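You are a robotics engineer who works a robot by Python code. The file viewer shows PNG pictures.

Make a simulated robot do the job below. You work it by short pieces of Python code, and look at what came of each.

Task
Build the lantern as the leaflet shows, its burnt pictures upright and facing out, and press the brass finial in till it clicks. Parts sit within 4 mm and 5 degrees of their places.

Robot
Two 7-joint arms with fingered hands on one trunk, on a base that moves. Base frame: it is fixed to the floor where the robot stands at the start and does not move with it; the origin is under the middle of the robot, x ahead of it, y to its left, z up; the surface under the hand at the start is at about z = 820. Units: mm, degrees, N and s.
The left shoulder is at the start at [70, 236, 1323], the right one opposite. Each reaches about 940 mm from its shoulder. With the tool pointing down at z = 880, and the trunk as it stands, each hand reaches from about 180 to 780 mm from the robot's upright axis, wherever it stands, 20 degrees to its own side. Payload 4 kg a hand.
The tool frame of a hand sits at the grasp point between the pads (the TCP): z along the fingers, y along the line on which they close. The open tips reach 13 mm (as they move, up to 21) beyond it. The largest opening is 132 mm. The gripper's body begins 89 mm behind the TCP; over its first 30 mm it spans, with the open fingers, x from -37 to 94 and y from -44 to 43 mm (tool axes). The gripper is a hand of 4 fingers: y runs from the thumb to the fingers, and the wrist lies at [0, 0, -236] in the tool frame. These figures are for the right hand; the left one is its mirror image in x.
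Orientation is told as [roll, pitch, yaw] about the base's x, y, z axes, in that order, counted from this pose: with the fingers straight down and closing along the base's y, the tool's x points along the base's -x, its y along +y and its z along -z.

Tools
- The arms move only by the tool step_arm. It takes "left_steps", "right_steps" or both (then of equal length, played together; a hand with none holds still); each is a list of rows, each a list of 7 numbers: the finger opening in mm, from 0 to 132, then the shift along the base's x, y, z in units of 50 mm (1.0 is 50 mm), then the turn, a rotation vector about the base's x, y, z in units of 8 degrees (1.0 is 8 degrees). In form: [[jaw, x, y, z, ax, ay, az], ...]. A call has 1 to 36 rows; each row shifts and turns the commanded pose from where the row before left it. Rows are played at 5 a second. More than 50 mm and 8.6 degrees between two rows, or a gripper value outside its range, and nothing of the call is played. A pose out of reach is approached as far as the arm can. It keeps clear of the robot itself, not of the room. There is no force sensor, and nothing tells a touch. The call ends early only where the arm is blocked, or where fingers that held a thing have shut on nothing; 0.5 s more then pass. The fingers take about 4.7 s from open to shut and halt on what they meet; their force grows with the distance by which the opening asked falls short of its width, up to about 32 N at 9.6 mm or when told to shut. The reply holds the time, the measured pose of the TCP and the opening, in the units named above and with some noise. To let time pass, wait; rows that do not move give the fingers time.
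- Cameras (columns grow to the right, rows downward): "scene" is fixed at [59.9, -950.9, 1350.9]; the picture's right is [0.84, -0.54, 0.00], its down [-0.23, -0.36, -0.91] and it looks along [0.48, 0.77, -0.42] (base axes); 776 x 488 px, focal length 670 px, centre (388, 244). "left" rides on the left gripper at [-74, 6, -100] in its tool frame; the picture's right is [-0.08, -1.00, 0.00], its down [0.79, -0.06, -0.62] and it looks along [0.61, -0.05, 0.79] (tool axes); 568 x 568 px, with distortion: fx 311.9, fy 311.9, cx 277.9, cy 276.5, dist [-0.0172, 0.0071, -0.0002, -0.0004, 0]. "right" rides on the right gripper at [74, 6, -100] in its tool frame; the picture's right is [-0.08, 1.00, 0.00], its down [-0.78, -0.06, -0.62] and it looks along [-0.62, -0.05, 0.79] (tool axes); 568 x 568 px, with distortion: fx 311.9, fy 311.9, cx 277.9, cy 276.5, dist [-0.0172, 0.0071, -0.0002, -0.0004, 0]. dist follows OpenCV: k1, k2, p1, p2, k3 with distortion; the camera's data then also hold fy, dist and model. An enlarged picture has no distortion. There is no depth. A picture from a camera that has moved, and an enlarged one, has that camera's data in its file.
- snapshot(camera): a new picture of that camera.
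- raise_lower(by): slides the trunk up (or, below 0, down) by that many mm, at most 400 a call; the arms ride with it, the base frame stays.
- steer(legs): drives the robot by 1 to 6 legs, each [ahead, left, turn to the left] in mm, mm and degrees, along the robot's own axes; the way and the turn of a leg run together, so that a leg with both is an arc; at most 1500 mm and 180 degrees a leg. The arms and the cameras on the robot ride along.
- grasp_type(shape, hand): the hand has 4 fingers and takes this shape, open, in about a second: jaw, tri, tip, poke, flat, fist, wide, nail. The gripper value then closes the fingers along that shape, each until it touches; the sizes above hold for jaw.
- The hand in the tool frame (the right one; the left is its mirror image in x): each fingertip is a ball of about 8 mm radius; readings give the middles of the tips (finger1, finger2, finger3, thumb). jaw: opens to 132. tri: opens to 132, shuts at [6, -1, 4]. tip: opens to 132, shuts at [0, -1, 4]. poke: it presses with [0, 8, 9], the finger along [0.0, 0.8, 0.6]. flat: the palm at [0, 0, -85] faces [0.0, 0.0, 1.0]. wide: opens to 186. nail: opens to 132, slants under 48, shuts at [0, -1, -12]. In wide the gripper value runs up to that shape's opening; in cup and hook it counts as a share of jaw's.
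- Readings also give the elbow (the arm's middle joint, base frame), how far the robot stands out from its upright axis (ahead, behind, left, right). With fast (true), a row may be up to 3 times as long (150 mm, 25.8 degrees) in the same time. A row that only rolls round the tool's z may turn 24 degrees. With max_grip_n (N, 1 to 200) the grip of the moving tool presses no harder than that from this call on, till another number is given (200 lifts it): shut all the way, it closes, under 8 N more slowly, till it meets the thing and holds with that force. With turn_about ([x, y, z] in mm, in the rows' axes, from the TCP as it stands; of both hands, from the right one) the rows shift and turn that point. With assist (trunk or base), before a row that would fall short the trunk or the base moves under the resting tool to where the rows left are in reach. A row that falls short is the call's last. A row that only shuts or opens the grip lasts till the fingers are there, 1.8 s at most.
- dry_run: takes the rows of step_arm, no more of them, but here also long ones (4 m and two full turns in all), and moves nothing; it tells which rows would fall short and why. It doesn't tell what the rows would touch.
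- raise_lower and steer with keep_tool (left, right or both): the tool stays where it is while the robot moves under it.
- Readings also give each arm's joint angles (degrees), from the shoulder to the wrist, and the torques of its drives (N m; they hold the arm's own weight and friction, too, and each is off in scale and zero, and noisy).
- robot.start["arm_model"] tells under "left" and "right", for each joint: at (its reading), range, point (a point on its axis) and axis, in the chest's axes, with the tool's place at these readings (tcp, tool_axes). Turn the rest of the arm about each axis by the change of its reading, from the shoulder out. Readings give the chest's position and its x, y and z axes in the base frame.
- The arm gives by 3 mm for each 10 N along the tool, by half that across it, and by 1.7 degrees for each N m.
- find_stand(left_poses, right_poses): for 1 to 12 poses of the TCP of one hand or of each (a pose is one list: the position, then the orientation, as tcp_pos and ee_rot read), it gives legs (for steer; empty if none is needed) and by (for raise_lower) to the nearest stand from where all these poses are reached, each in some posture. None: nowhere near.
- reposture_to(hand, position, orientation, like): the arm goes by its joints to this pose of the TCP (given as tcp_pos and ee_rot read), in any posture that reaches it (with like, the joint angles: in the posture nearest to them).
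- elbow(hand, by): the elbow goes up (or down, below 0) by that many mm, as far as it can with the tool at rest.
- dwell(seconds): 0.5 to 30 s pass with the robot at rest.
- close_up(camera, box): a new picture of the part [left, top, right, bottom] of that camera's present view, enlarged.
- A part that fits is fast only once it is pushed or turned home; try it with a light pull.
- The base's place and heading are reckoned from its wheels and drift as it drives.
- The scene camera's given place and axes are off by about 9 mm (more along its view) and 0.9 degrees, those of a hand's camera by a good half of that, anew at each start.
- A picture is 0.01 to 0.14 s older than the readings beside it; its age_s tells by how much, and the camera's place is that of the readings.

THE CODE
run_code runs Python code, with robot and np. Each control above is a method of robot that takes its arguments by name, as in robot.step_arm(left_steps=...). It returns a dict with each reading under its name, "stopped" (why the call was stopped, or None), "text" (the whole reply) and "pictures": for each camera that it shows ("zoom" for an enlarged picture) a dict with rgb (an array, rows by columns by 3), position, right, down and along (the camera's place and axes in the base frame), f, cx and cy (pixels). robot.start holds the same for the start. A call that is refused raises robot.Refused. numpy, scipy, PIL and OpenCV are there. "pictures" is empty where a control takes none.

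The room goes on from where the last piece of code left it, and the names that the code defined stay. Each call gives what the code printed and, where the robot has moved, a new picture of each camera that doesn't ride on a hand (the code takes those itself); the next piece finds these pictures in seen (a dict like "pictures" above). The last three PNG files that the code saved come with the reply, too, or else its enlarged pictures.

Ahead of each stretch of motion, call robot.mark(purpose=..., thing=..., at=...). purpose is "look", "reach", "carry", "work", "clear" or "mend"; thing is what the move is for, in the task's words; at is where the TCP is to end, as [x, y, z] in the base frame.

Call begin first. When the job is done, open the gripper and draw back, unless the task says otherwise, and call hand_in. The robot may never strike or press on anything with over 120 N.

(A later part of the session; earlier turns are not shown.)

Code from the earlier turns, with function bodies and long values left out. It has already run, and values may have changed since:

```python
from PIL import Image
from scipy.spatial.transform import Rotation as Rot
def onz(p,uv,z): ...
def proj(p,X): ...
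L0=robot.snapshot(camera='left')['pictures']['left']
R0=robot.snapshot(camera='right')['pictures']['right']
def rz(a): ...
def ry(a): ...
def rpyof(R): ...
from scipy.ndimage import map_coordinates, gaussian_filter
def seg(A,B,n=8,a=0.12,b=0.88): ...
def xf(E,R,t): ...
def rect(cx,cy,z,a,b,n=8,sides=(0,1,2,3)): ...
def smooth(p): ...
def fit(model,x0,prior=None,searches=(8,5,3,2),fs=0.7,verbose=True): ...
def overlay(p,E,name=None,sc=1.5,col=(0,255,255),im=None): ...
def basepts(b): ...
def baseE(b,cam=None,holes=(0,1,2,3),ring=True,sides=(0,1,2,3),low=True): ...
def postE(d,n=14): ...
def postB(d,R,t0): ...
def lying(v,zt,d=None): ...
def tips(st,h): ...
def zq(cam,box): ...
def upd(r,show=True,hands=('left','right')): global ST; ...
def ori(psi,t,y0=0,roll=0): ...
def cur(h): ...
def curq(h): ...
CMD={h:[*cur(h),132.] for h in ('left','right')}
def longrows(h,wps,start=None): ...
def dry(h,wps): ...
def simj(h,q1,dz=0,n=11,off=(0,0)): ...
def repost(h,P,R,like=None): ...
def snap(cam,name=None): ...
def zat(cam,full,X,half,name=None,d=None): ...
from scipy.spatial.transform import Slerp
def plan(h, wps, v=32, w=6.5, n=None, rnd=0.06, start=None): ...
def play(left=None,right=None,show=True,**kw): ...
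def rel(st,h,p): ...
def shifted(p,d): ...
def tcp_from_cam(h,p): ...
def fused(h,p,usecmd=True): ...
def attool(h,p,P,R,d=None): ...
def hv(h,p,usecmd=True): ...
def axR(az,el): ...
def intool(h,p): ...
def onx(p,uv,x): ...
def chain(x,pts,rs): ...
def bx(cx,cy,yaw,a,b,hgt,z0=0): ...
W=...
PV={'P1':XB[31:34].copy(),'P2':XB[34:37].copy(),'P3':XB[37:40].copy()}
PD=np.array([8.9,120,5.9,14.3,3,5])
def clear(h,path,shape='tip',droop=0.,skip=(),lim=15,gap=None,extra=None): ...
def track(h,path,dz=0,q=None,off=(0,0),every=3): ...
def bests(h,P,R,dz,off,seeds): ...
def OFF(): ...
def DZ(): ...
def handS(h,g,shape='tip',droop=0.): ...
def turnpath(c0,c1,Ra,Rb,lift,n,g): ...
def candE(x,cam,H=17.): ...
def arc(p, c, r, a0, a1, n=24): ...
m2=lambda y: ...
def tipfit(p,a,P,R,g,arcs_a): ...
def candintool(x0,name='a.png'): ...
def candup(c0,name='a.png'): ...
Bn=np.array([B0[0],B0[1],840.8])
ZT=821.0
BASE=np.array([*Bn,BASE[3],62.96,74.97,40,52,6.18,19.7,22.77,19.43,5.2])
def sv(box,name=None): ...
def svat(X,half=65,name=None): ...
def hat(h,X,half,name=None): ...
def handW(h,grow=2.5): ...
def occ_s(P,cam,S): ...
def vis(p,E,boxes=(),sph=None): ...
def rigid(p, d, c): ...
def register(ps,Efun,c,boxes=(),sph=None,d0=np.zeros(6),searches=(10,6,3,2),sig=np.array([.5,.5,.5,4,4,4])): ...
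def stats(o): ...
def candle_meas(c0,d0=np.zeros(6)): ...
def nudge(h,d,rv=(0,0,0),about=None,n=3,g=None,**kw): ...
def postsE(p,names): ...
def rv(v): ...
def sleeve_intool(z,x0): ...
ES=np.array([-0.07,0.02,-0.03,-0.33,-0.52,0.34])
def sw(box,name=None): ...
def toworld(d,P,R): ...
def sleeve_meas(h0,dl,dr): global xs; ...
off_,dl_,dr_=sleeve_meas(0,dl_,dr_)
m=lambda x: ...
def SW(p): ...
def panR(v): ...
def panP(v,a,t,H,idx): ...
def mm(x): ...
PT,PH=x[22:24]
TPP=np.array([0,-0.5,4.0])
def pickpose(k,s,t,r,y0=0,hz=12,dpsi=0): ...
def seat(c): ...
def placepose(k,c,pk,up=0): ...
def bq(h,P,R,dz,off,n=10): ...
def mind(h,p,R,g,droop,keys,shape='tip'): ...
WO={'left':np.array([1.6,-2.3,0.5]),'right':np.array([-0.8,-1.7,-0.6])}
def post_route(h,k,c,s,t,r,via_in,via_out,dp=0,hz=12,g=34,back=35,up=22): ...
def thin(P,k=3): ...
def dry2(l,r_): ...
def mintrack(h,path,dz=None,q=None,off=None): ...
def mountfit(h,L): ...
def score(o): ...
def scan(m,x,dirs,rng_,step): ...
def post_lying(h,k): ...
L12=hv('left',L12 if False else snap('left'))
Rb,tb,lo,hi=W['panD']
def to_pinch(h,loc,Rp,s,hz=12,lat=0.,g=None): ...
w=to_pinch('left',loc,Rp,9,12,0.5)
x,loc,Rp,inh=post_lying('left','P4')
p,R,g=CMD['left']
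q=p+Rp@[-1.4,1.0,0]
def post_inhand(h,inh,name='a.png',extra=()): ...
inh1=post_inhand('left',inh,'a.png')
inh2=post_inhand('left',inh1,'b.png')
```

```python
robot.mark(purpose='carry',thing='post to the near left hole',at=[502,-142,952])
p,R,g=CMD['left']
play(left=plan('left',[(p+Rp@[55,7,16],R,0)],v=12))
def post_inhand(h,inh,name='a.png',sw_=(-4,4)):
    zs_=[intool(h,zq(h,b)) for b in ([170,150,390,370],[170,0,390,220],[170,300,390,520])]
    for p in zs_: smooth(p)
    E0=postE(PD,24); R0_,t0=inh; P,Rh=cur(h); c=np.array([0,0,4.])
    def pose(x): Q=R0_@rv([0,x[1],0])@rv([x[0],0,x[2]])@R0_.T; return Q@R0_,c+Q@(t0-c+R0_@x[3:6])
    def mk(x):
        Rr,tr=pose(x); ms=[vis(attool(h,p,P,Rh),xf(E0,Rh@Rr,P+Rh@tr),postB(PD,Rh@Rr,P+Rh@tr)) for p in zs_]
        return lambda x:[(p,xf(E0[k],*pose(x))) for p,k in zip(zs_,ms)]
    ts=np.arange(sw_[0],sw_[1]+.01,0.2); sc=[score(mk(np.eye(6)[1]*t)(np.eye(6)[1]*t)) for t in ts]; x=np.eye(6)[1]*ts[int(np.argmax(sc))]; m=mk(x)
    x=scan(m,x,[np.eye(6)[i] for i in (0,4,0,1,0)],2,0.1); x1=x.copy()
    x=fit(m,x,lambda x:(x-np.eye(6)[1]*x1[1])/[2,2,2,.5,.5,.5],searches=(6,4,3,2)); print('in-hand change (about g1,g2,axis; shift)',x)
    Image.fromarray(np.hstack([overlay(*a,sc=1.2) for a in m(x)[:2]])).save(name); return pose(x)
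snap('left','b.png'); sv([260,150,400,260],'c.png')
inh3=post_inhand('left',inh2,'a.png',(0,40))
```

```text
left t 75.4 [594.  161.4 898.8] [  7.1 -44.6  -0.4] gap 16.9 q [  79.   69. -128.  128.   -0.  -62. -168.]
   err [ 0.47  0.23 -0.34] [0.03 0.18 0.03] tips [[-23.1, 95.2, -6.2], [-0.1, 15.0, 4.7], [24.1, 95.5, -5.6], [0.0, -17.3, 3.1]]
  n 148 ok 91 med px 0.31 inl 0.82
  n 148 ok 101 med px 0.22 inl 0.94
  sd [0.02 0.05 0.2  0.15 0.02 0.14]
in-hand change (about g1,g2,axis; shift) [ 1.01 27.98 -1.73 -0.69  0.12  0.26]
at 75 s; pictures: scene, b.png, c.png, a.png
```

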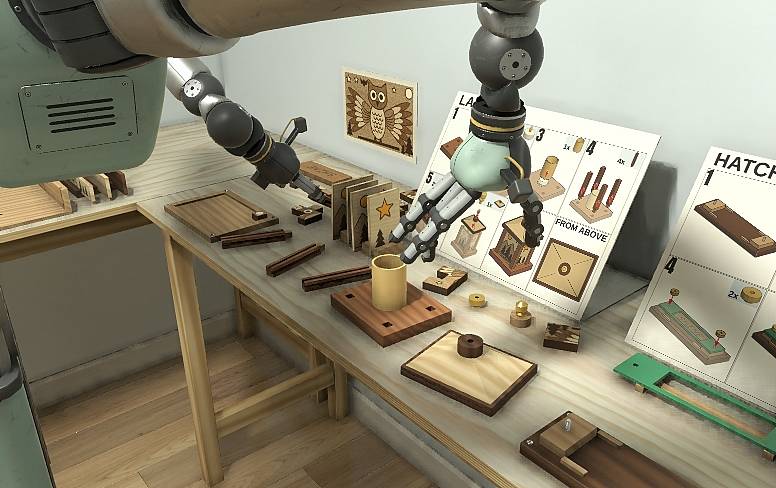

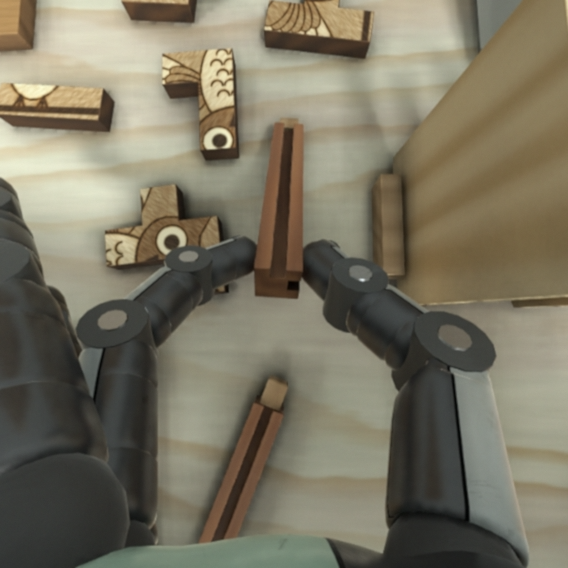

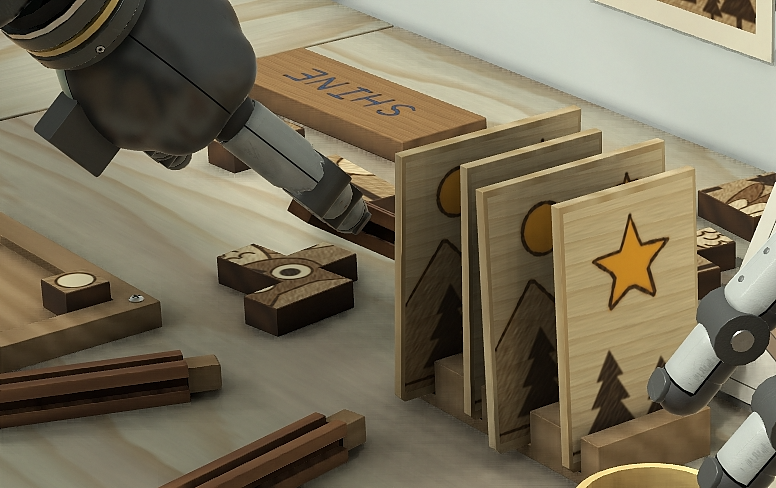

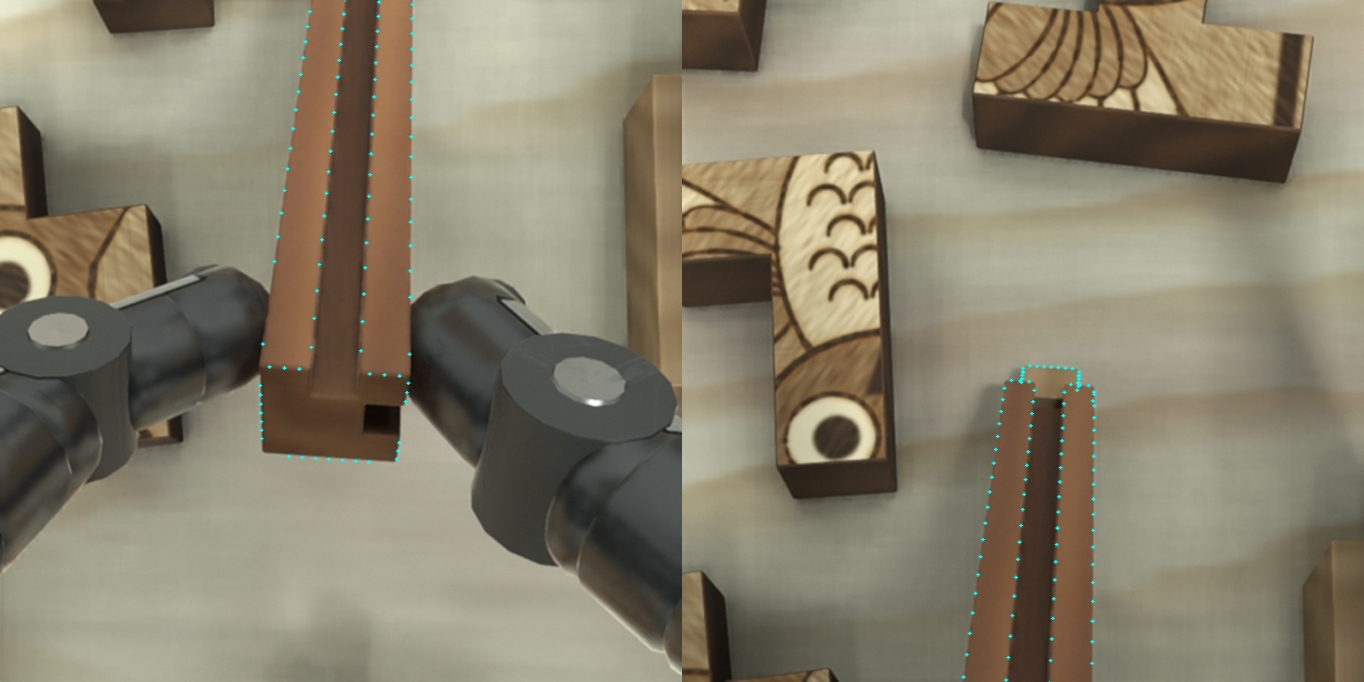

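```python
def lowest(inh,R):
    Rr,tr=inh; C=np.array([(a*w,b*w,z) for a in(-1,1) for b in(-1,1) for w,z in((5.9,-14.3),(8.9,0))]); return ((C@Rr.T+tr)@R.T)[:,2].min()
def raise_path(h,inh,Rend,xy_end,n):
    p,R,g=CMD[h]; z0=p[2]+lowest(inh,R); sl=Slerp([0,1],Rot.from_matrix([R,Rend])); out=[]
    vel=np.minimum(1,(np.arange(n)+1)/3.); ss=np.cumsum(vel)/vel.sum()
    for s in ss:
        Rk=sl(min(s,1)).as_matrix(); out.append((np.r_[p[:2]+(np.array(xy_end)-p[:2])*s,z0-lowest(inh,Rk)],Rk,g))
    print('table z',z0); return out
def heldS(inh): return np.array([[*(inh[1]+inh[0]@[0,0,z]),11] for z in np.linspace(-4,112,9)])
Rs,ts=seat('NL'); Rend=Rs@inh3[0].T; print(rpyof(Rend)); del W['P4']
A=raise_path('left',inh3,Rend,[580,160],10); A+=plan('left',[(A[-1][0]+[-8,0,34],Rend,0)],start=A[-1],n=3)
clear('left',A,gap=16,droop=.3,extra=heldS(inh3),skip=('table',)); r=dry('left',A)
if 'every row' in r['text']:
    play(left=A); snap('left','b.png'); sv([250,130,410,250],'c.png')
    inh4=post_inhand('left',inh3,'a.png',(-12,12))
```

```text
[ 2.13 12.08  0.54]
table z 820.5222328139778
clearance: []
every row is in reach
left t 78.5 [572.4 160.8 981.2] [ 2.  12.3  0.7] gap 15.7 q [ 109.   46. -124.  101.  -77.   18. -128.]
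   err [ 0.4   0.8  -1.35] [-0.12  0.22  0.19] tips [[-23.1, 95.2, -6.2], [-0.1, 15.0, 4.7], [24.1, 95.5, -5.6], [0.0, -17.3, 3.1]]
  n 144 ok 79 med px 0.40 inl 0.66
  n 144 ok 103 med px 0.26 inl 0.86
  sd [0.02 0.06 0.2  0.17 0.02 0.12]
in-hand change (about g1,g2,axis; shift) [-0.2  -5.92 -0.23 -0.03 -0.13 -0.57]
at 78 s; pictures: scene, b.png, c.png, a.png
```

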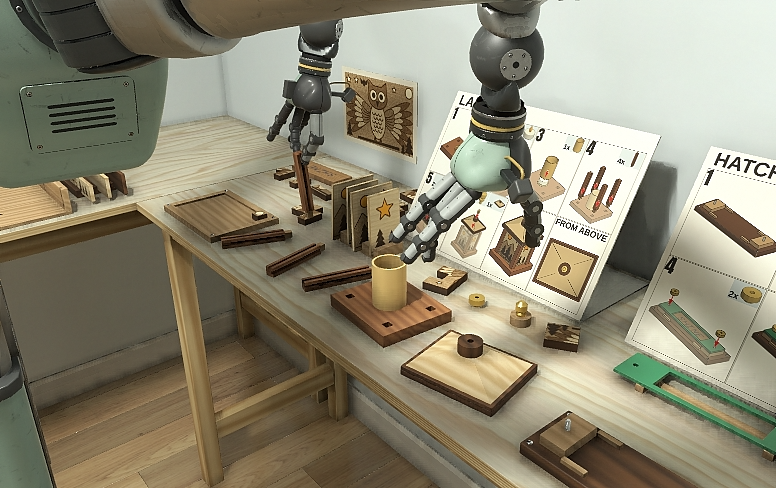

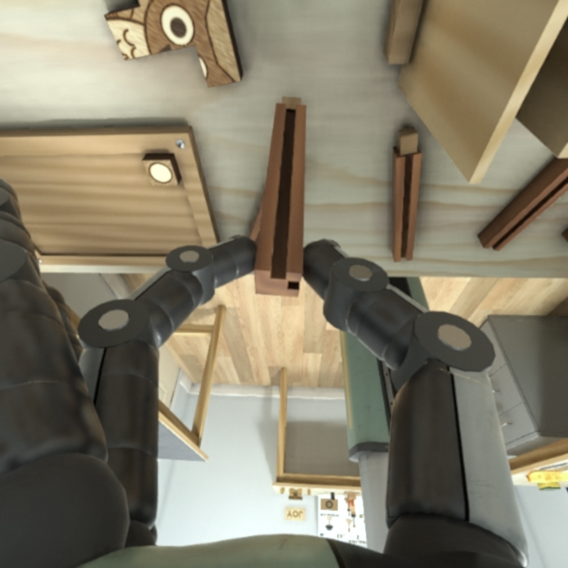

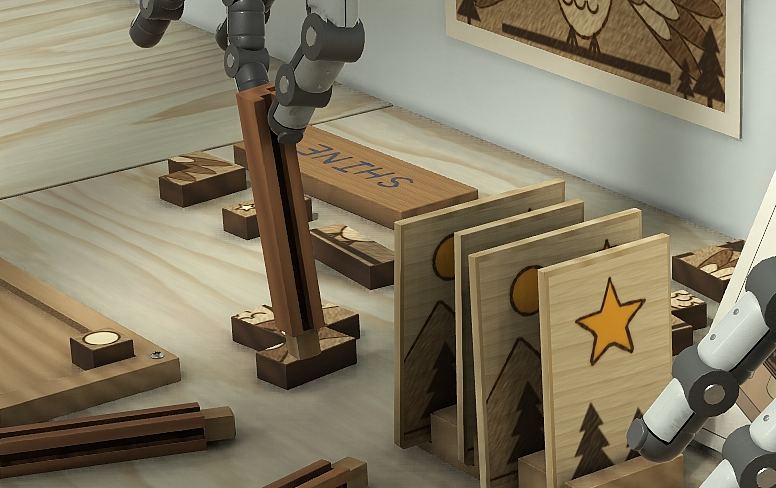

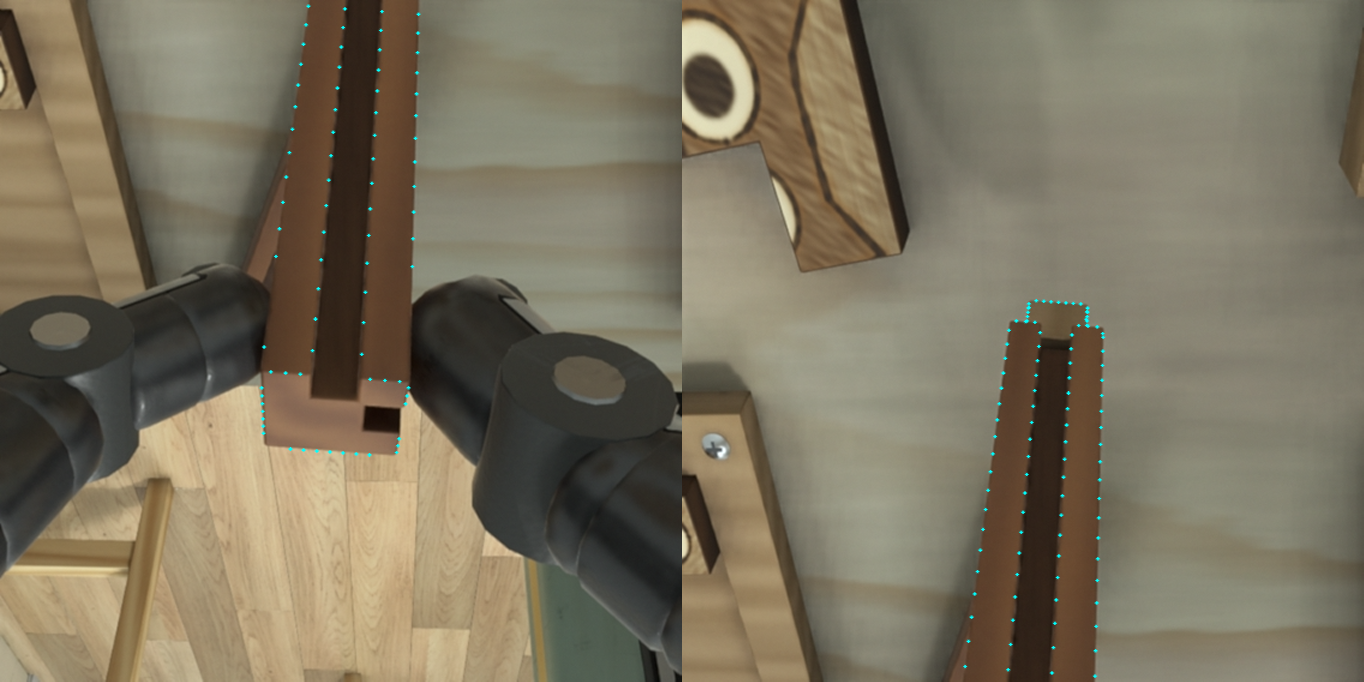

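```python
def hover(h,c,inh,up):
    Rs,ts=seat(c); R=Rs@inh[0].T; return ts+[0,0,up]+WO[h]-R@inh[1],R
ph,Rh=hover('left','NL',inh4,14.3+7)
A=plan('left',[([535,90,985],Rh,0),([505,-90,985],Rh,0),(ph,Rh,0)],v=26)
clear('left',A,gap=16,droop=.3,extra=heldS(inh4),skip=('table',)); r=dry('left',A+[(ph-[0,0,22],Rh,0)])
STAND={}
def worldB(skip=()):
    B=[W[k] for k in W if k.startswith(('sleeve','pan','post')) and k not in skip]; return B
DREG={'left':np.array([0,0,0,1,3,0.7]),'right':dr_.copy()}
def reg_hand(h,extraB=(),half=None):
    full=attool(h,R0 if h=='right' else L0,*cur(h)); uv=proj(full,basepts(BASE)[:4]); lo=np.clip(uv.min(0)-12,0,568); hi=np.clip(uv.max(0)+12,0,568); s=min(568,max(hi-lo)); c=np.clip((lo+hi)/2,s/2,568-s/2)
    p=hv(h,zq(h,[c[0]-s/2,c[1]-s/2,c[0]+s/2,c[1]+s/2])); smooth(p)
    B=[(R,t,np.array(a)-2,np.array(b)+2) for R,t,a,b in worldB()+list(extraB)]
    E=baseE(BASE,p,ring=False); E=E[vis(rigid(p,DREG[h],Bn),E,B)]; m=lambda d:[(rigid(p,d,Bn),E)]
    d=scan(m,DREG[h],[np.r_[0,0,0,p['right']],np.r_[0,0,0,p['down']]]*2,4,0.25)
    d=fit(m,d,lambda d:d/[.3,.3,.3,6,6,6],searches=(5,3,2),verbose=False); DREG[h]=d; print(h,'reg',d,end=''); stats(m(d)); return d,m(d)[0]
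def post_meas(h,c,inh,other=True,scene=True):
    o_='right' if h=='left' else 'left'; z=zq(h,[0,0,568,568]); PR=fused(h,z)
    P,R=toworld(DREG[h],*PR); R0_,t0=R@inh[0],P+R@inh[1]
    d,ov=reg_hand(h,postB(PD,R0_,t0)); P,R=toworld(d,*PR); R0_,t0=R@inh[0],P+R@inh[1]; tip=t0+R0_@[0,0,-14.3]
    V=[rigid(hat(h,tip+[0,0,10]+WO[h],48),d,Bn),rigid(hv(h,zq(h,[170,110,390,330])),d,Bn)]
    if scene: V+=[rigid(svat(tip+[0,0,32]),ES,Bn),rigid(svat(tip+[0,0,100]),ES,Bn)]
    if other:
        e,ov2=reg_hand(o_,postB(PD,R0_,t0)); V+=[rigid(hat(o_,tip+[0,0,25]+WO[o_],48),e,Bn),rigid(hat(o_,tip+[0,0,90]+WO[o_],60),e,Bn)]
    for p in V: smooth(p)
    E0=postE(PD,20); cpin=t0+R0_@[0,0,110]
    def pose(x): Q=R0_@rv(x[:3])@R0_.T; return Q@R0_,cpin+Q@(t0-cpin)+x[3:6]
    def mk(x):
        Rr,tr=pose(x); E=xf(E0,Rr,tr); B=[(R,t,np.array(a)-1.5,np.array(b)+1.5) for R,t,a,b in worldB()]
        ms=[vis(p,E,postB(PD,Rr,tr)+B)&(E[:,2]>BASE[2]+0.4) for p in V]; return lambda x:[(p,xf(E0[k],*pose(x))) for p,k in zip(V,ms)]
    m=mk(np.zeros(6)); x=scan(m,np.zeros(6),[np.eye(6)[i] for i in (1,0,5,1,0)],2.5,0.1); m=mk(x)
    x=fit(m,x,lambda x:x/3,searches=(6,4,3,2)); Rr,tr=pose(x); Rs,ts=seat(c)
    tipo=tr+Rr@[0,0,-14.3]-ts; rot=np.degrees(Rot.from_matrix(Rr@Rs.T).as_rotvec()); print('x',x,'\nTIP off',tipo,'rot',rot)
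    HE=xf(rect(0,0,0,6.18,6.18,6),Rs,ts); o=m(x); ims=[]
    for i in range(0,len(V),2):
        p=V[i]; k=vis(p,HE,postB(PD,Rr,tr)+worldB()); im=overlay(*o[i],sc=2); im=overlay(p,HE[k],sc=2,col=(255,0,255),im=im)
        u,v=(proj(p,ts+[0,0,10])[0]*2).astype(int); u=np.clip(u,240,im.shape[1]-240); v=np.clip(v,300,im.shape[0]-300); ims.append(im[v-300:v+300,u-240:u+240])
    Image.fromarray(np.hstack(ims)).save('a.png')
    return tipo,rot,(R.T@Rr,R.T@(tr-P))
if 'every row' in r['text']:
    play(left=A); snap('left','b.png'); snap('right','c.png')
    tipo,rot,inh5=post_meas('left','NL',inh4)
```

```text
clearance: [(('base', 'held'), (4.7, 14))]
every row is in reach
left t 82.3 [ 507.2 -143.   975.7] [ 2.  18.1  0.6] gap 15.7 q [ 102.    8. -114.   98.  -69.   27.  -91.]
   err [ 0.59 -0.77  0.1 ] [-0.14  0.09 -0.14] tips [[-23.1, 95.2, -6.2], [-0.1, 15.0, 4.7], [24.1, 95.5, -5.6], [0.0, -17.3, 3.1]]
left reg [-0.03  0.09 -0.09  1.5   2.08  1.02]  n 132 ok 42 med 0.09 inl 1.00
right reg [-0.16 -0.09 -0.2   1.89  0.49  0.15]  n 153 ok 153 med 0.12 inl 1.00
  n 130 ok 63 med px 0.73 inl 0.59
  n 130 ok 93 med px 0.45 inl 0.77
  n 156 ok 121 med px 0.44 inl 0.93
  n 156 ok 91 med px 0.60 inl 0.85
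  n 150 ok 126 med px 0.49 inl 0.75
  n 150 ok 119 med px 0.55 inl 0.73
  sd [0.02 0.02 0.08 0.03 0.02 0.02]
x [-0.13 -0.98 -0.1  -0.67  0.07 -0.46] 
TIP off [ 2.32 -1.94  7.03] rot [-0.21 -0.85 -0.31]
at 82 s; pictures: scene, b.png, c.png, a.png
```

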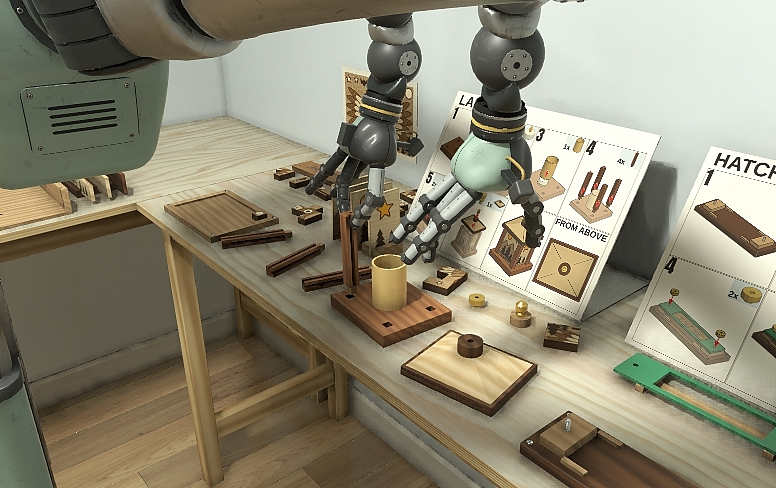

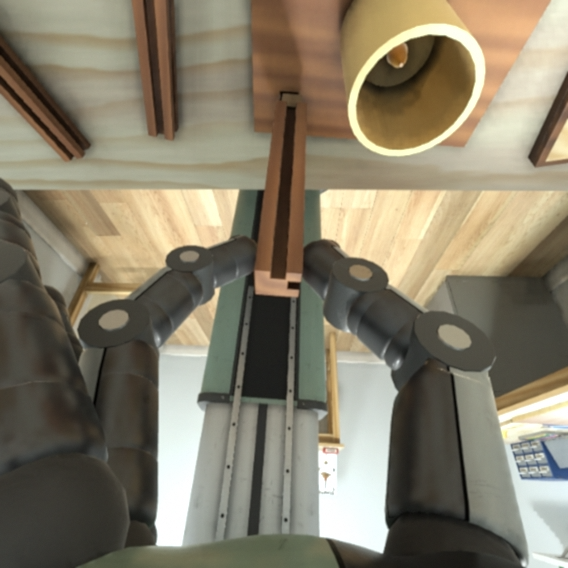

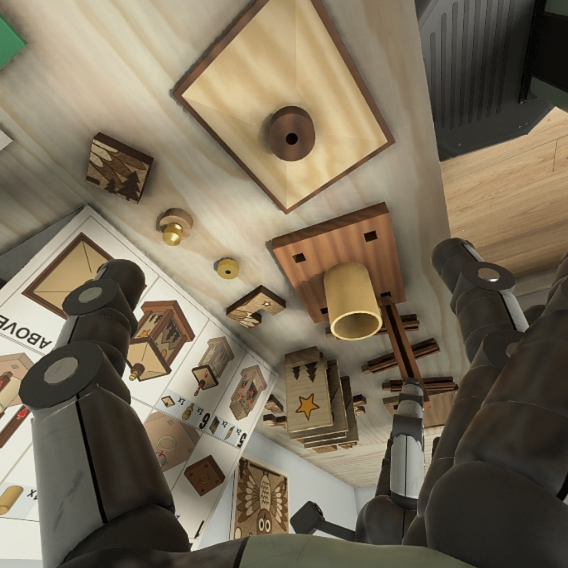

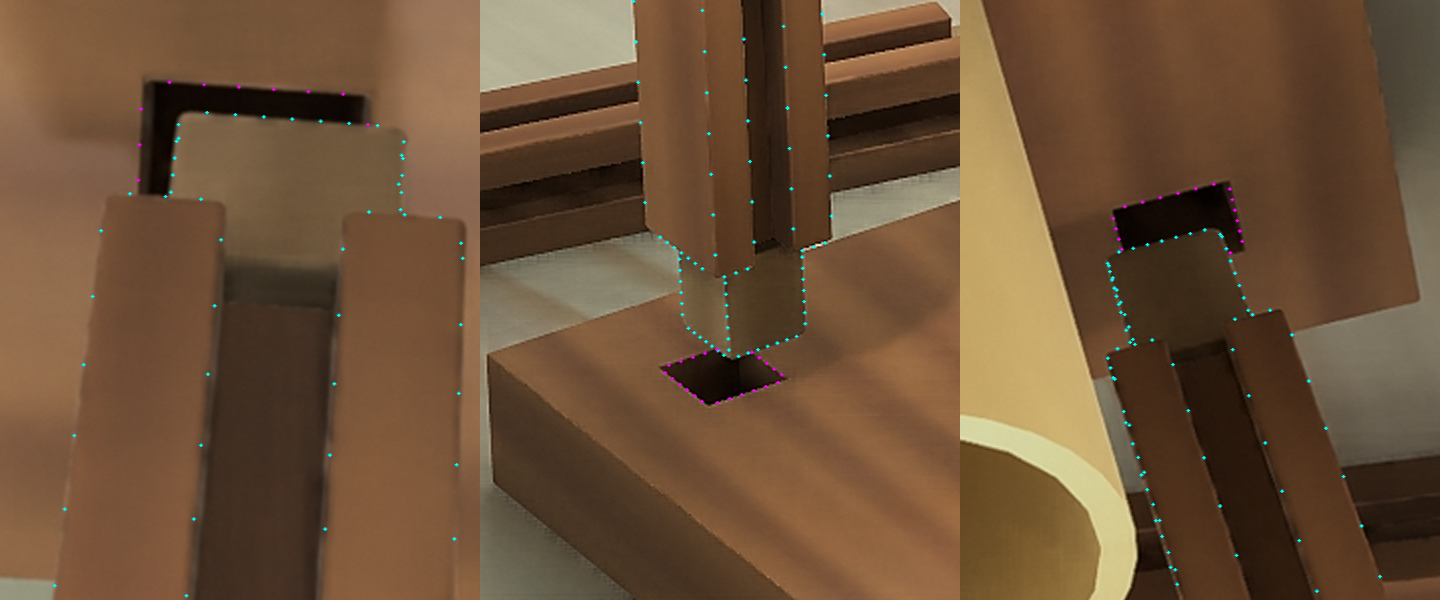

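```python
def post_fix(h,c,tipo,rot,zgoal,n=3,hold=1):
    Rs,ts=seat(c); p,R,G=CMD[h]; about=ts+tipo+WO[h]; d=np.array([0,0,zgoal])-tipo; out=[]
    for s in np.linspace(0,1,n+1)[1:]:
        Q=rv(-np.array(rot)*s); out.append((about+Q@(p-about)+d*s,Q@R,G))
    return play(**{h:out+[out[-1]]*hold})
post_fix('left','NL',tipo,rot,1.5)
tipo,rot,inh5=post_meas('left','NL',inh5)
```

```text
left t 83.2 [ 508.6 -141.5  970. ] [ 2.3 18.7  1.2] gap 15.7 q [ 102.    8. -114.   97.  -68.   27.  -91.]
   err [ 2.41 -0.77 -0.03] [-0.08 -0.16  0.06] tips [[-23.1, 95.2, -6.2], [-0.1, 15.0, 4.7], [24.1, 95.5, -5.6], [0.0, -17.3, 3.1]]
left reg [ 0.01  0.06 -0.03  2.15  2.85  0.95]  n 127 ok 39 med 0.11 inl 0.97
right reg [-0.18 -0.08 -0.21  1.98  0.51  0.1 ]  n 147 ok 147 med 0.13 inl 1.00
  n 127 ok 53 med px 0.98 inl 0.57
  n 127 ok 89 med px 0.45 inl 0.67
  n 153 ok 120 med px 0.30 inl 0.95
  n 153 ok 89 med px 0.53 inl 0.81
  n 134 ok 112 med px 0.40 inl 0.73
  n 134 ok 109 med px 0.45 inl 0.77
  sd [0.02 0.02 0.09 0.03 0.03 0.03]
x [-0.01 -0.62 -0.18 -0.07 -0.02 -0.15] 
TIP off [3.28 1.4  1.12] rot [ 0.09 -0.85  0.02]
at 83 s; pictures: scene, a.png
```

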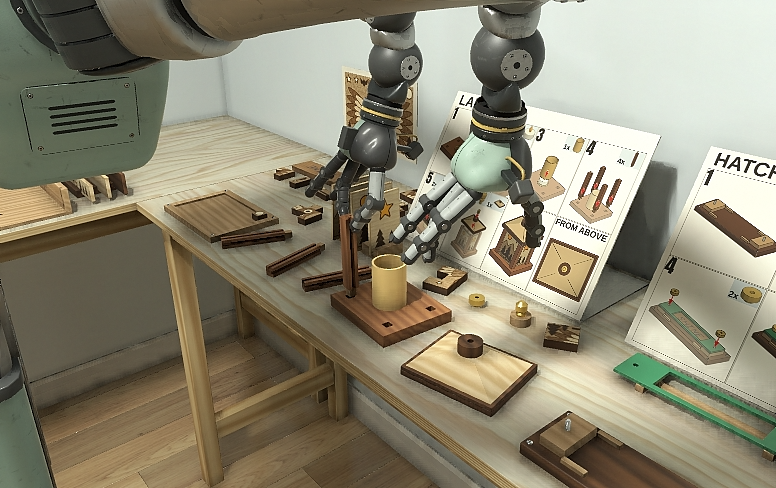

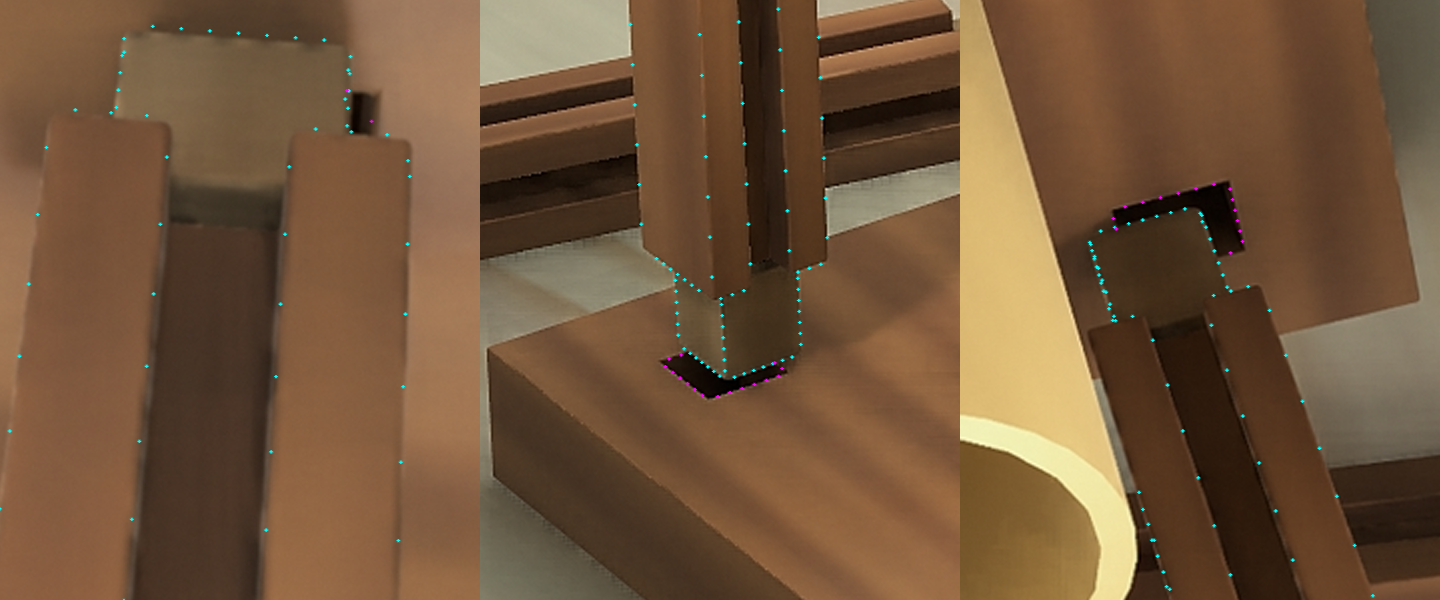

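```python
tipo,rot,inh5=post_meas('left','NL',inh5)
print('pinch in post frame',inh5[0].T@(np.array([0,15,4.7])-inh5[1]),inh5[0].T@(np.array([0,-17.3,3.1])-inh5[1]))
```

```text
left reg [ 0.01  0.07 -0.03  2.16  2.86  0.96]  n 126 ok 38 med 0.10 inl 0.95
right reg [-0.18 -0.08 -0.21  1.98  0.51  0.09]  n 150 ok 150 med 0.13 inl 1.00
  n 126 ok 56 med px 0.82 inl 0.54
  n 126 ok 91 med px 0.62 inl 0.66
  n 153 ok 122 med px 0.33 inl 0.93
  n 153 ok 88 med px 0.52 inl 0.85
  n 131 ok 108 med px 0.59 inl 0.74
  n 131 ok 104 med px 0.49 inl 0.69
  sd [0.02 0.02 0.09 0.03 0.03 0.03]
x [-0.01 -0.01 -0.05 -0.02  0.01  0.  ] 
TIP off [3.29 1.4  1.15] rot [ 0.07 -0.85 -0.03]
pinch in post frame [  4.77  15.25 110.78] [  4.26 -17.08 111.08]
at 83 s; pictures: a.png
```

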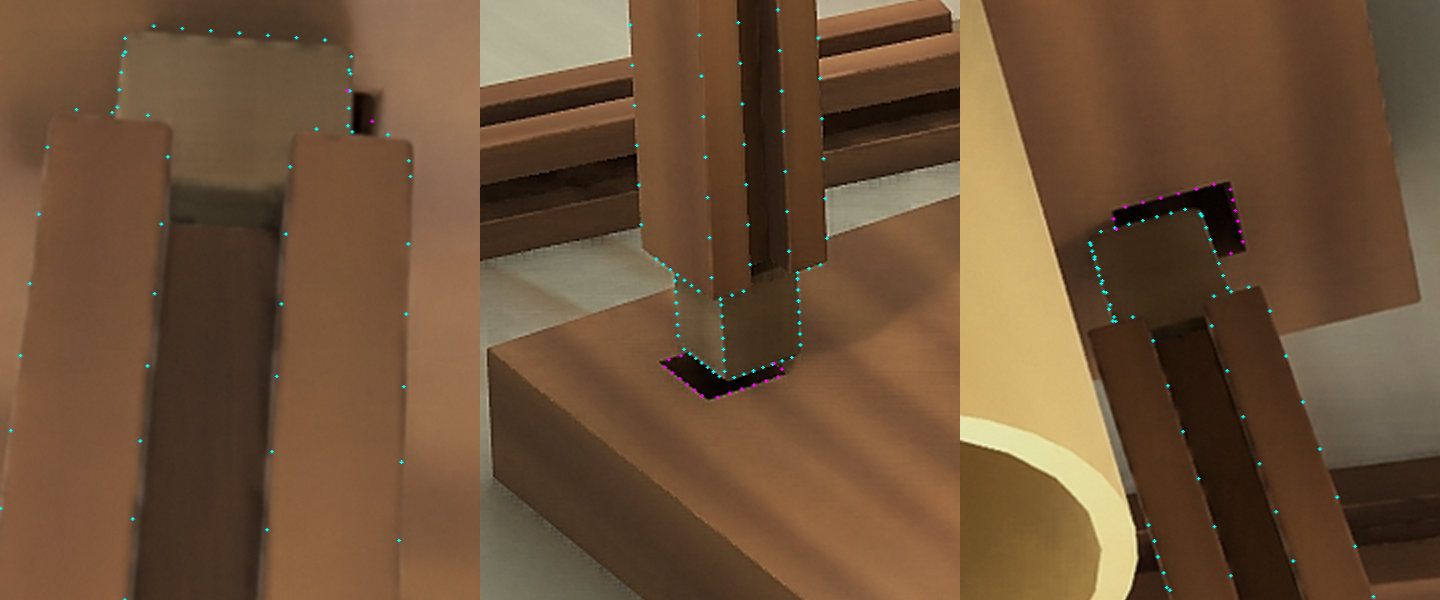

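```python
post_fix('left','NL',tipo,rot-[0,-1.6,0],1.0,n=2,hold=2)
tipo,rot,inh5=post_meas('left','NL',inh5)
```

```text
left t 84.1 [ 502.4 -141.8  969.8] [ 2.2 18.1  1.1] gap 15.7 q [ 102.    8. -114.   99.  -68.   26.  -90.]
   err [ 1.18  0.17 -0.09] [-0.08 -0.01 -0.04] tips [[-23.1, 95.2, -6.2], [-0.1, 15.0, 4.7], [24.1, 95.5, -5.6], [0.0, -17.3, 3.1]]
left reg [-0.03 -0.03  0.11  1.41  2.9   0.93]  n 127 ok 36 med 0.13 inl 0.97
right reg [-0.17 -0.09 -0.21  1.92  0.57  0.13]  n 150 ok 145 med 0.13 inl 1.00
  n 130 ok 57 med px 0.74 inl 0.61
  n 130 ok 89 med px 0.47 inl 0.74
  n 156 ok 122 med px 0.28 inl 0.92
  n 156 ok 94 med px 0.45 inl 0.88
  n 151 ok 124 med px 0.61 inl 0.76
  n 151 ok 133 med px 0.51 inl 0.75
  sd [0.02 0.02 0.09 0.03 0.02 0.03]
x [ 0.72 -1.81 -0.2   0.5   0.    0.69] 
TIP off [2.3  1.34 1.3 ] rot [ 0.7  -3.31 -0.04]
at 84 s; pictures: scene, a.png
```

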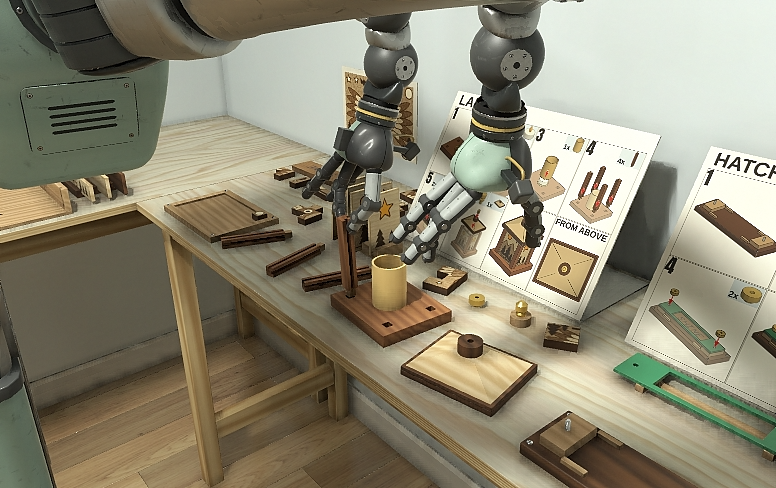

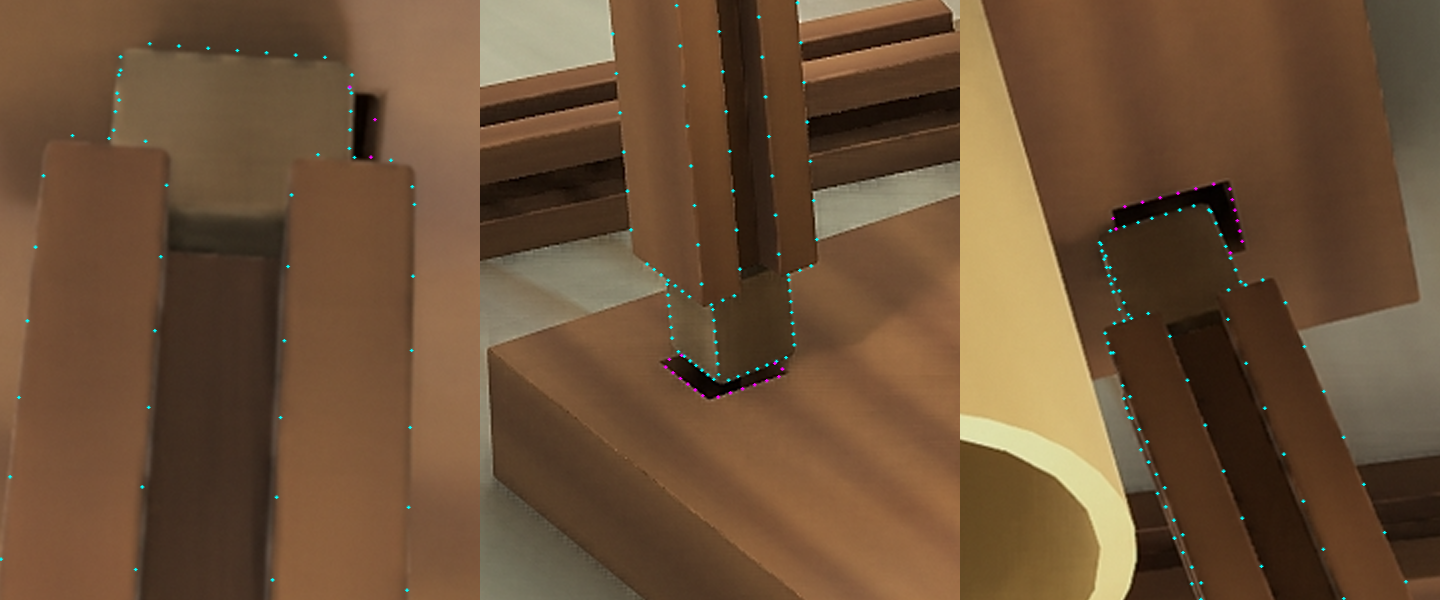

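```python
def post_fix(h,c,tipo,rot,zgoal,n=3,hold=1):
    Rs,ts=seat(c); p,R,G=CMD[h]; about=ts+tipo+WO[h]; d=np.array([0,0,zgoal])-tipo; out=[]
    if d[2]>0.5: out.append((p+[0,0,d[2]],R,G))
    for s in np.linspace(0,1,n+1)[1:]:
        Q=rv(-np.array(rot)*s); out.append((about+Q@(p-about)+d*[s,s,1 if d[2]>0.5 else s],Q@R,G))
    return play(**{h:out+[out[-1]]*hold})
post_fix('left','NL',tipo,rot-[0.3,-1.6,0],3.2,n=2,hold=1)
tipo,rot,inh5=post_meas('left','NL',inh5)
```

```text
left t 85.0 [ 504.3 -142.6  972.4] [ 1.4 19.7  0.9] gap 15.7 q [ 102.    8. -114.   97.  -68.   28.  -92.]
   err [ 1.56 -0.19  0.59] [-0.47 -0.13 -0.02] tips [[-23.1, 95.2, -6.2], [-0.1, 15.0, 4.7], [24.1, 95.5, -5.6], [0.0, -17.3, 3.1]]
left reg [-0.02  0.02 -0.02  2.15  2.68  0.88]  n 126 ok 34 med 0.10 inl 0.97
right reg [-0.18 -0.08 -0.2   1.88  0.43  0.16]  n 149 ok 149 med 0.13 inl 1.00
  n 127 ok 49 med px 0.81 inl 0.63
  n 127 ok 91 med px 0.55 inl 0.67
  n 153 ok 123 med px 0.54 inl 0.91
  n 153 ok 87 med px 0.48 inl 0.92
  n 152 ok 130 med px 0.48 inl 0.78
  n 152 ok 120 med px 0.50 inl 0.79
  sd [0.02 0.02 0.08 0.03 0.03 0.02]
x [-0.22  1.43  0.16 -0.48  0.03 -0.6 ] 
TIP off [-1.92 -0.91  3.3 ] rot [-0.13 -0.25  0.  ]
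at 85 s; pictures: scene, a.png
```

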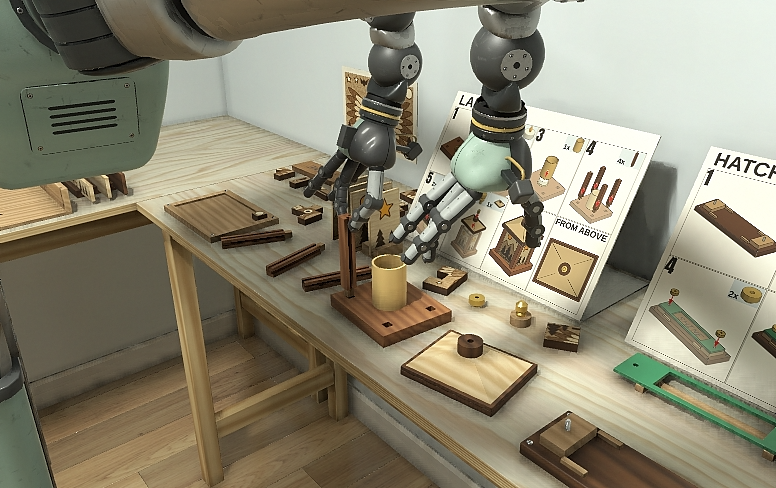

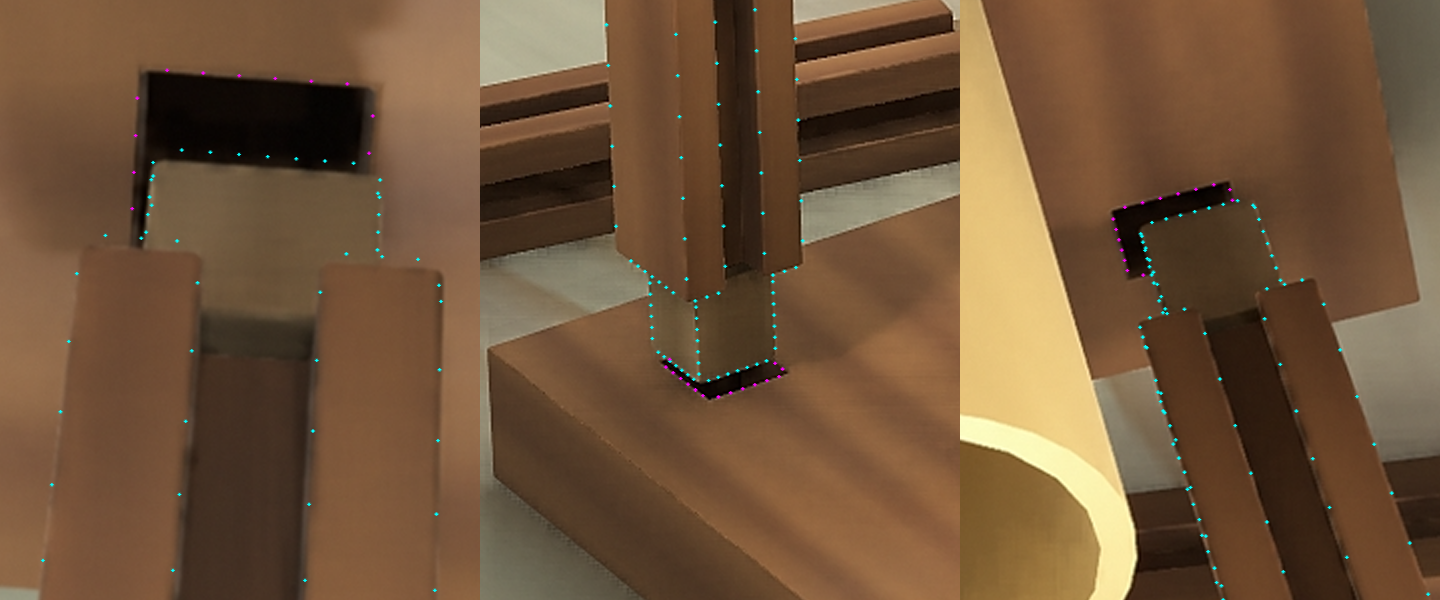

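```python
post_fix('left','NL',tipo,rot*0,2.8,n=1,hold=2)
tipo,rot,inh5=post_meas('left','NL',inh5)
```

```text
left t 85.7 [ 506.8 -140.7  971. ] [ 1.4 19.7  0.9] gap 15.7 q [ 102.    8. -114.   97.  -68.   28.  -92.]
   err [ 2.14  0.79 -0.31] [-0.47 -0.13 -0.02] tips [[-23.1, 95.2, -6.2], [-0.1, 15.0, 4.7], [24.1, 95.5, -5.6], [0.0, -17.3, 3.1]]
left reg [ 0.03  0.04 -0.06  1.57  2.42  1.04]  n 124 ok 33 med 0.13 inl 1.00
right reg [-0.16 -0.08 -0.2   1.99  0.55  0.12]  n 143 ok 143 med 0.12 inl 1.00
  n 130 ok 61 med px 0.68 inl 0.67
  n 130 ok 94 med px 0.72 inl 0.64
  n 156 ok 121 med px 0.44 inl 0.93
  n 156 ok 92 med px 0.60 inl 0.78
  n 151 ok 130 med px 0.51 inl 0.76
  n 151 ok 124 med px 0.48 inl 0.73
  sd [0.02 0.02 0.08 0.03 0.02 0.02]
x [-0.1  -0.37  0.09 -0.11  0.02 -0.09] 
TIP off [0.07 0.18 2.53] rot [-0.15 -0.56  0.02]
at 86 s; pictures: scene, a.png
```

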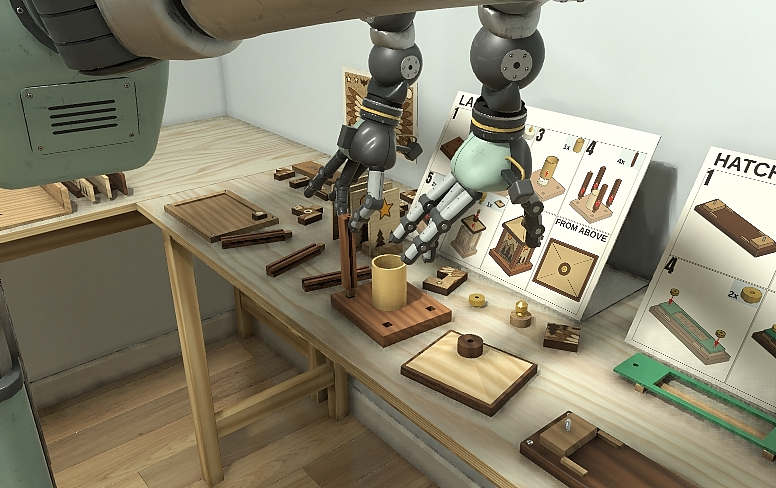

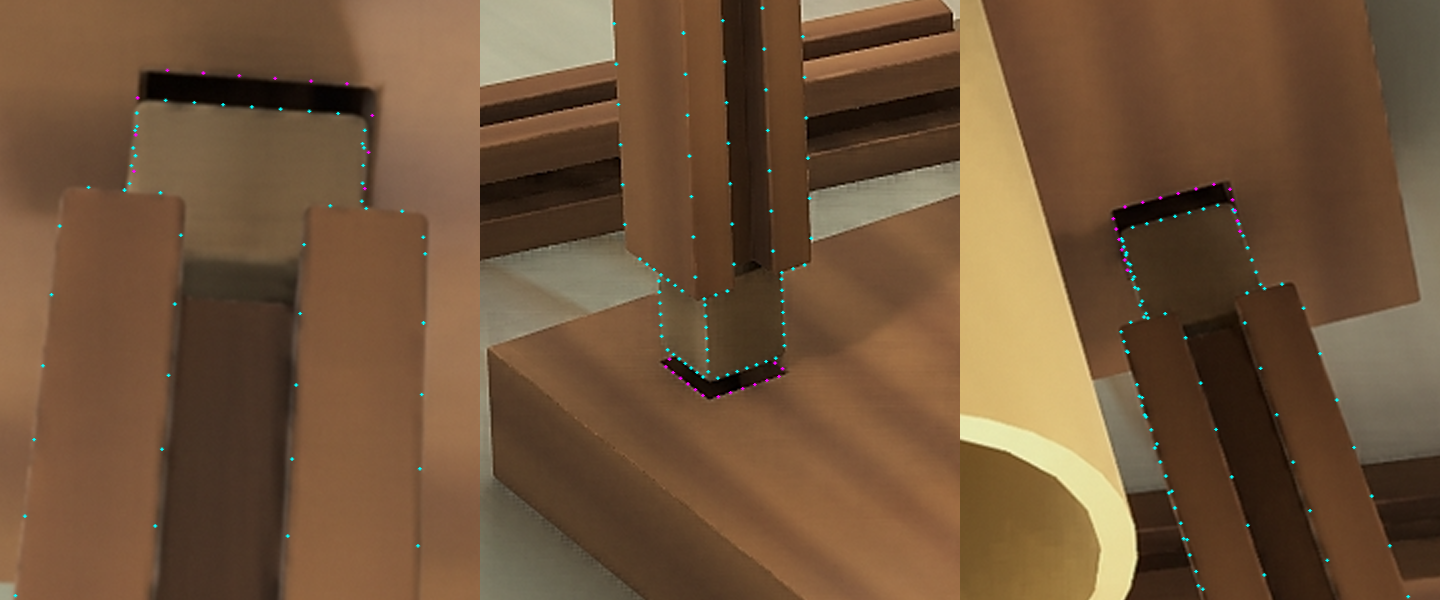

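```python
nudge('left',[-0.1,-0.15,-5.5],n=3)
tipo,rot,inh6=post_meas('left','NL',inh5)
if tipo[2]<-1.5:
    nudge('left',[-np.radians(rot[1])*120,np.radians(rot[0])*120,-14.3-tipo[2]-0.5],n=4)
    tipo,rot,inh6=post_meas('left','NL',inh6)
```

```text
left t 86.8 [ 507.4 -141.3  965.5] [ 1.5 19.8  0.9] gap 15.7 q [ 101.    8. -115.   96.  -68.   28.  -92.]
   err [ 2.84  0.34 -0.31] [-0.38 -0.03 -0.05] tips [[-23.1, 95.2, -6.2], [-0.1, 15.0, 4.7], [24.1, 95.5, -5.6], [0.0, -17.3, 3.1]]
left reg [ 0.01 -0.05  0.05  2.25  2.31  0.75]  n 119 ok 29 med 0.13 inl 0.93
right reg [-0.2  -0.09 -0.21  1.96  0.48  0.11]  n 143 ok 143 med 0.12 inl 0.99
  n 116 ok 45 med px 0.90 inl 0.51
  n 116 ok 93 med px 0.74 inl 0.66
  n 136 ok 102 med px 0.57 inl 0.91
  n 136 ok 92 med px 0.66 inl 0.87
  n 130 ok 109 med px 0.48 inl 0.74
  n 130 ok 124 med px 0.45 inl 0.85
  sd [0.02 0.02 0.09 0.03 0.03 0.03]
x [ 0.08  0.44 -0.37 -0.05  0.03  0.06] 
TIP off [ 0.18  0.01 -2.89] rot [-0.07 -0.16 -0.23]
left t 88.1 [ 506.9 -141.   954.1] [ 1.5 19.7  0.8] gap 15.6 q [ 100.    8. -115.   96.  -67.   27.  -92.]
   err [2.   0.79 0.2 ] [-0.38 -0.13 -0.15] tips [[-23.1, 95.2, -6.2], [-0.1, 15.0, 4.7], [24.1, 95.5, -5.6], [0.0, -17.3, 3.1]]
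left reg [-0.02 -0.03  0.05  2.05  2.67  1.19]  n 117 ok 26 med 0.14 inl 1.00
right reg [-0.18 -0.09 -0.2   1.92  0.52  0.13]  n 143 ok 143 med 0.13 inl 1.00
  n 104 ok 37 med px 1.05 inl 0.38
  n 104 ok 93 med px 0.55 inl 0.74
  n 109 ok 75 med px 0.54 inl 0.91
  n 109 ok 94 med px 0.49 inl 0.89
  n 113 ok 92 med px 0.47 inl 0.78
  n 113 ok 113 med px 0.51 inl 0.77
  sd [0.02 0.02 0.09 0.03 0.02 0.03]
x [ 0.06 -0.05  0.16  0.1  -0.06  0.5 ] 
TIP off [ -0.01  -0.   -13.98] rot [-0.06 -0.27 -0.11]
at 88 s; pictures: scene, a.png
```

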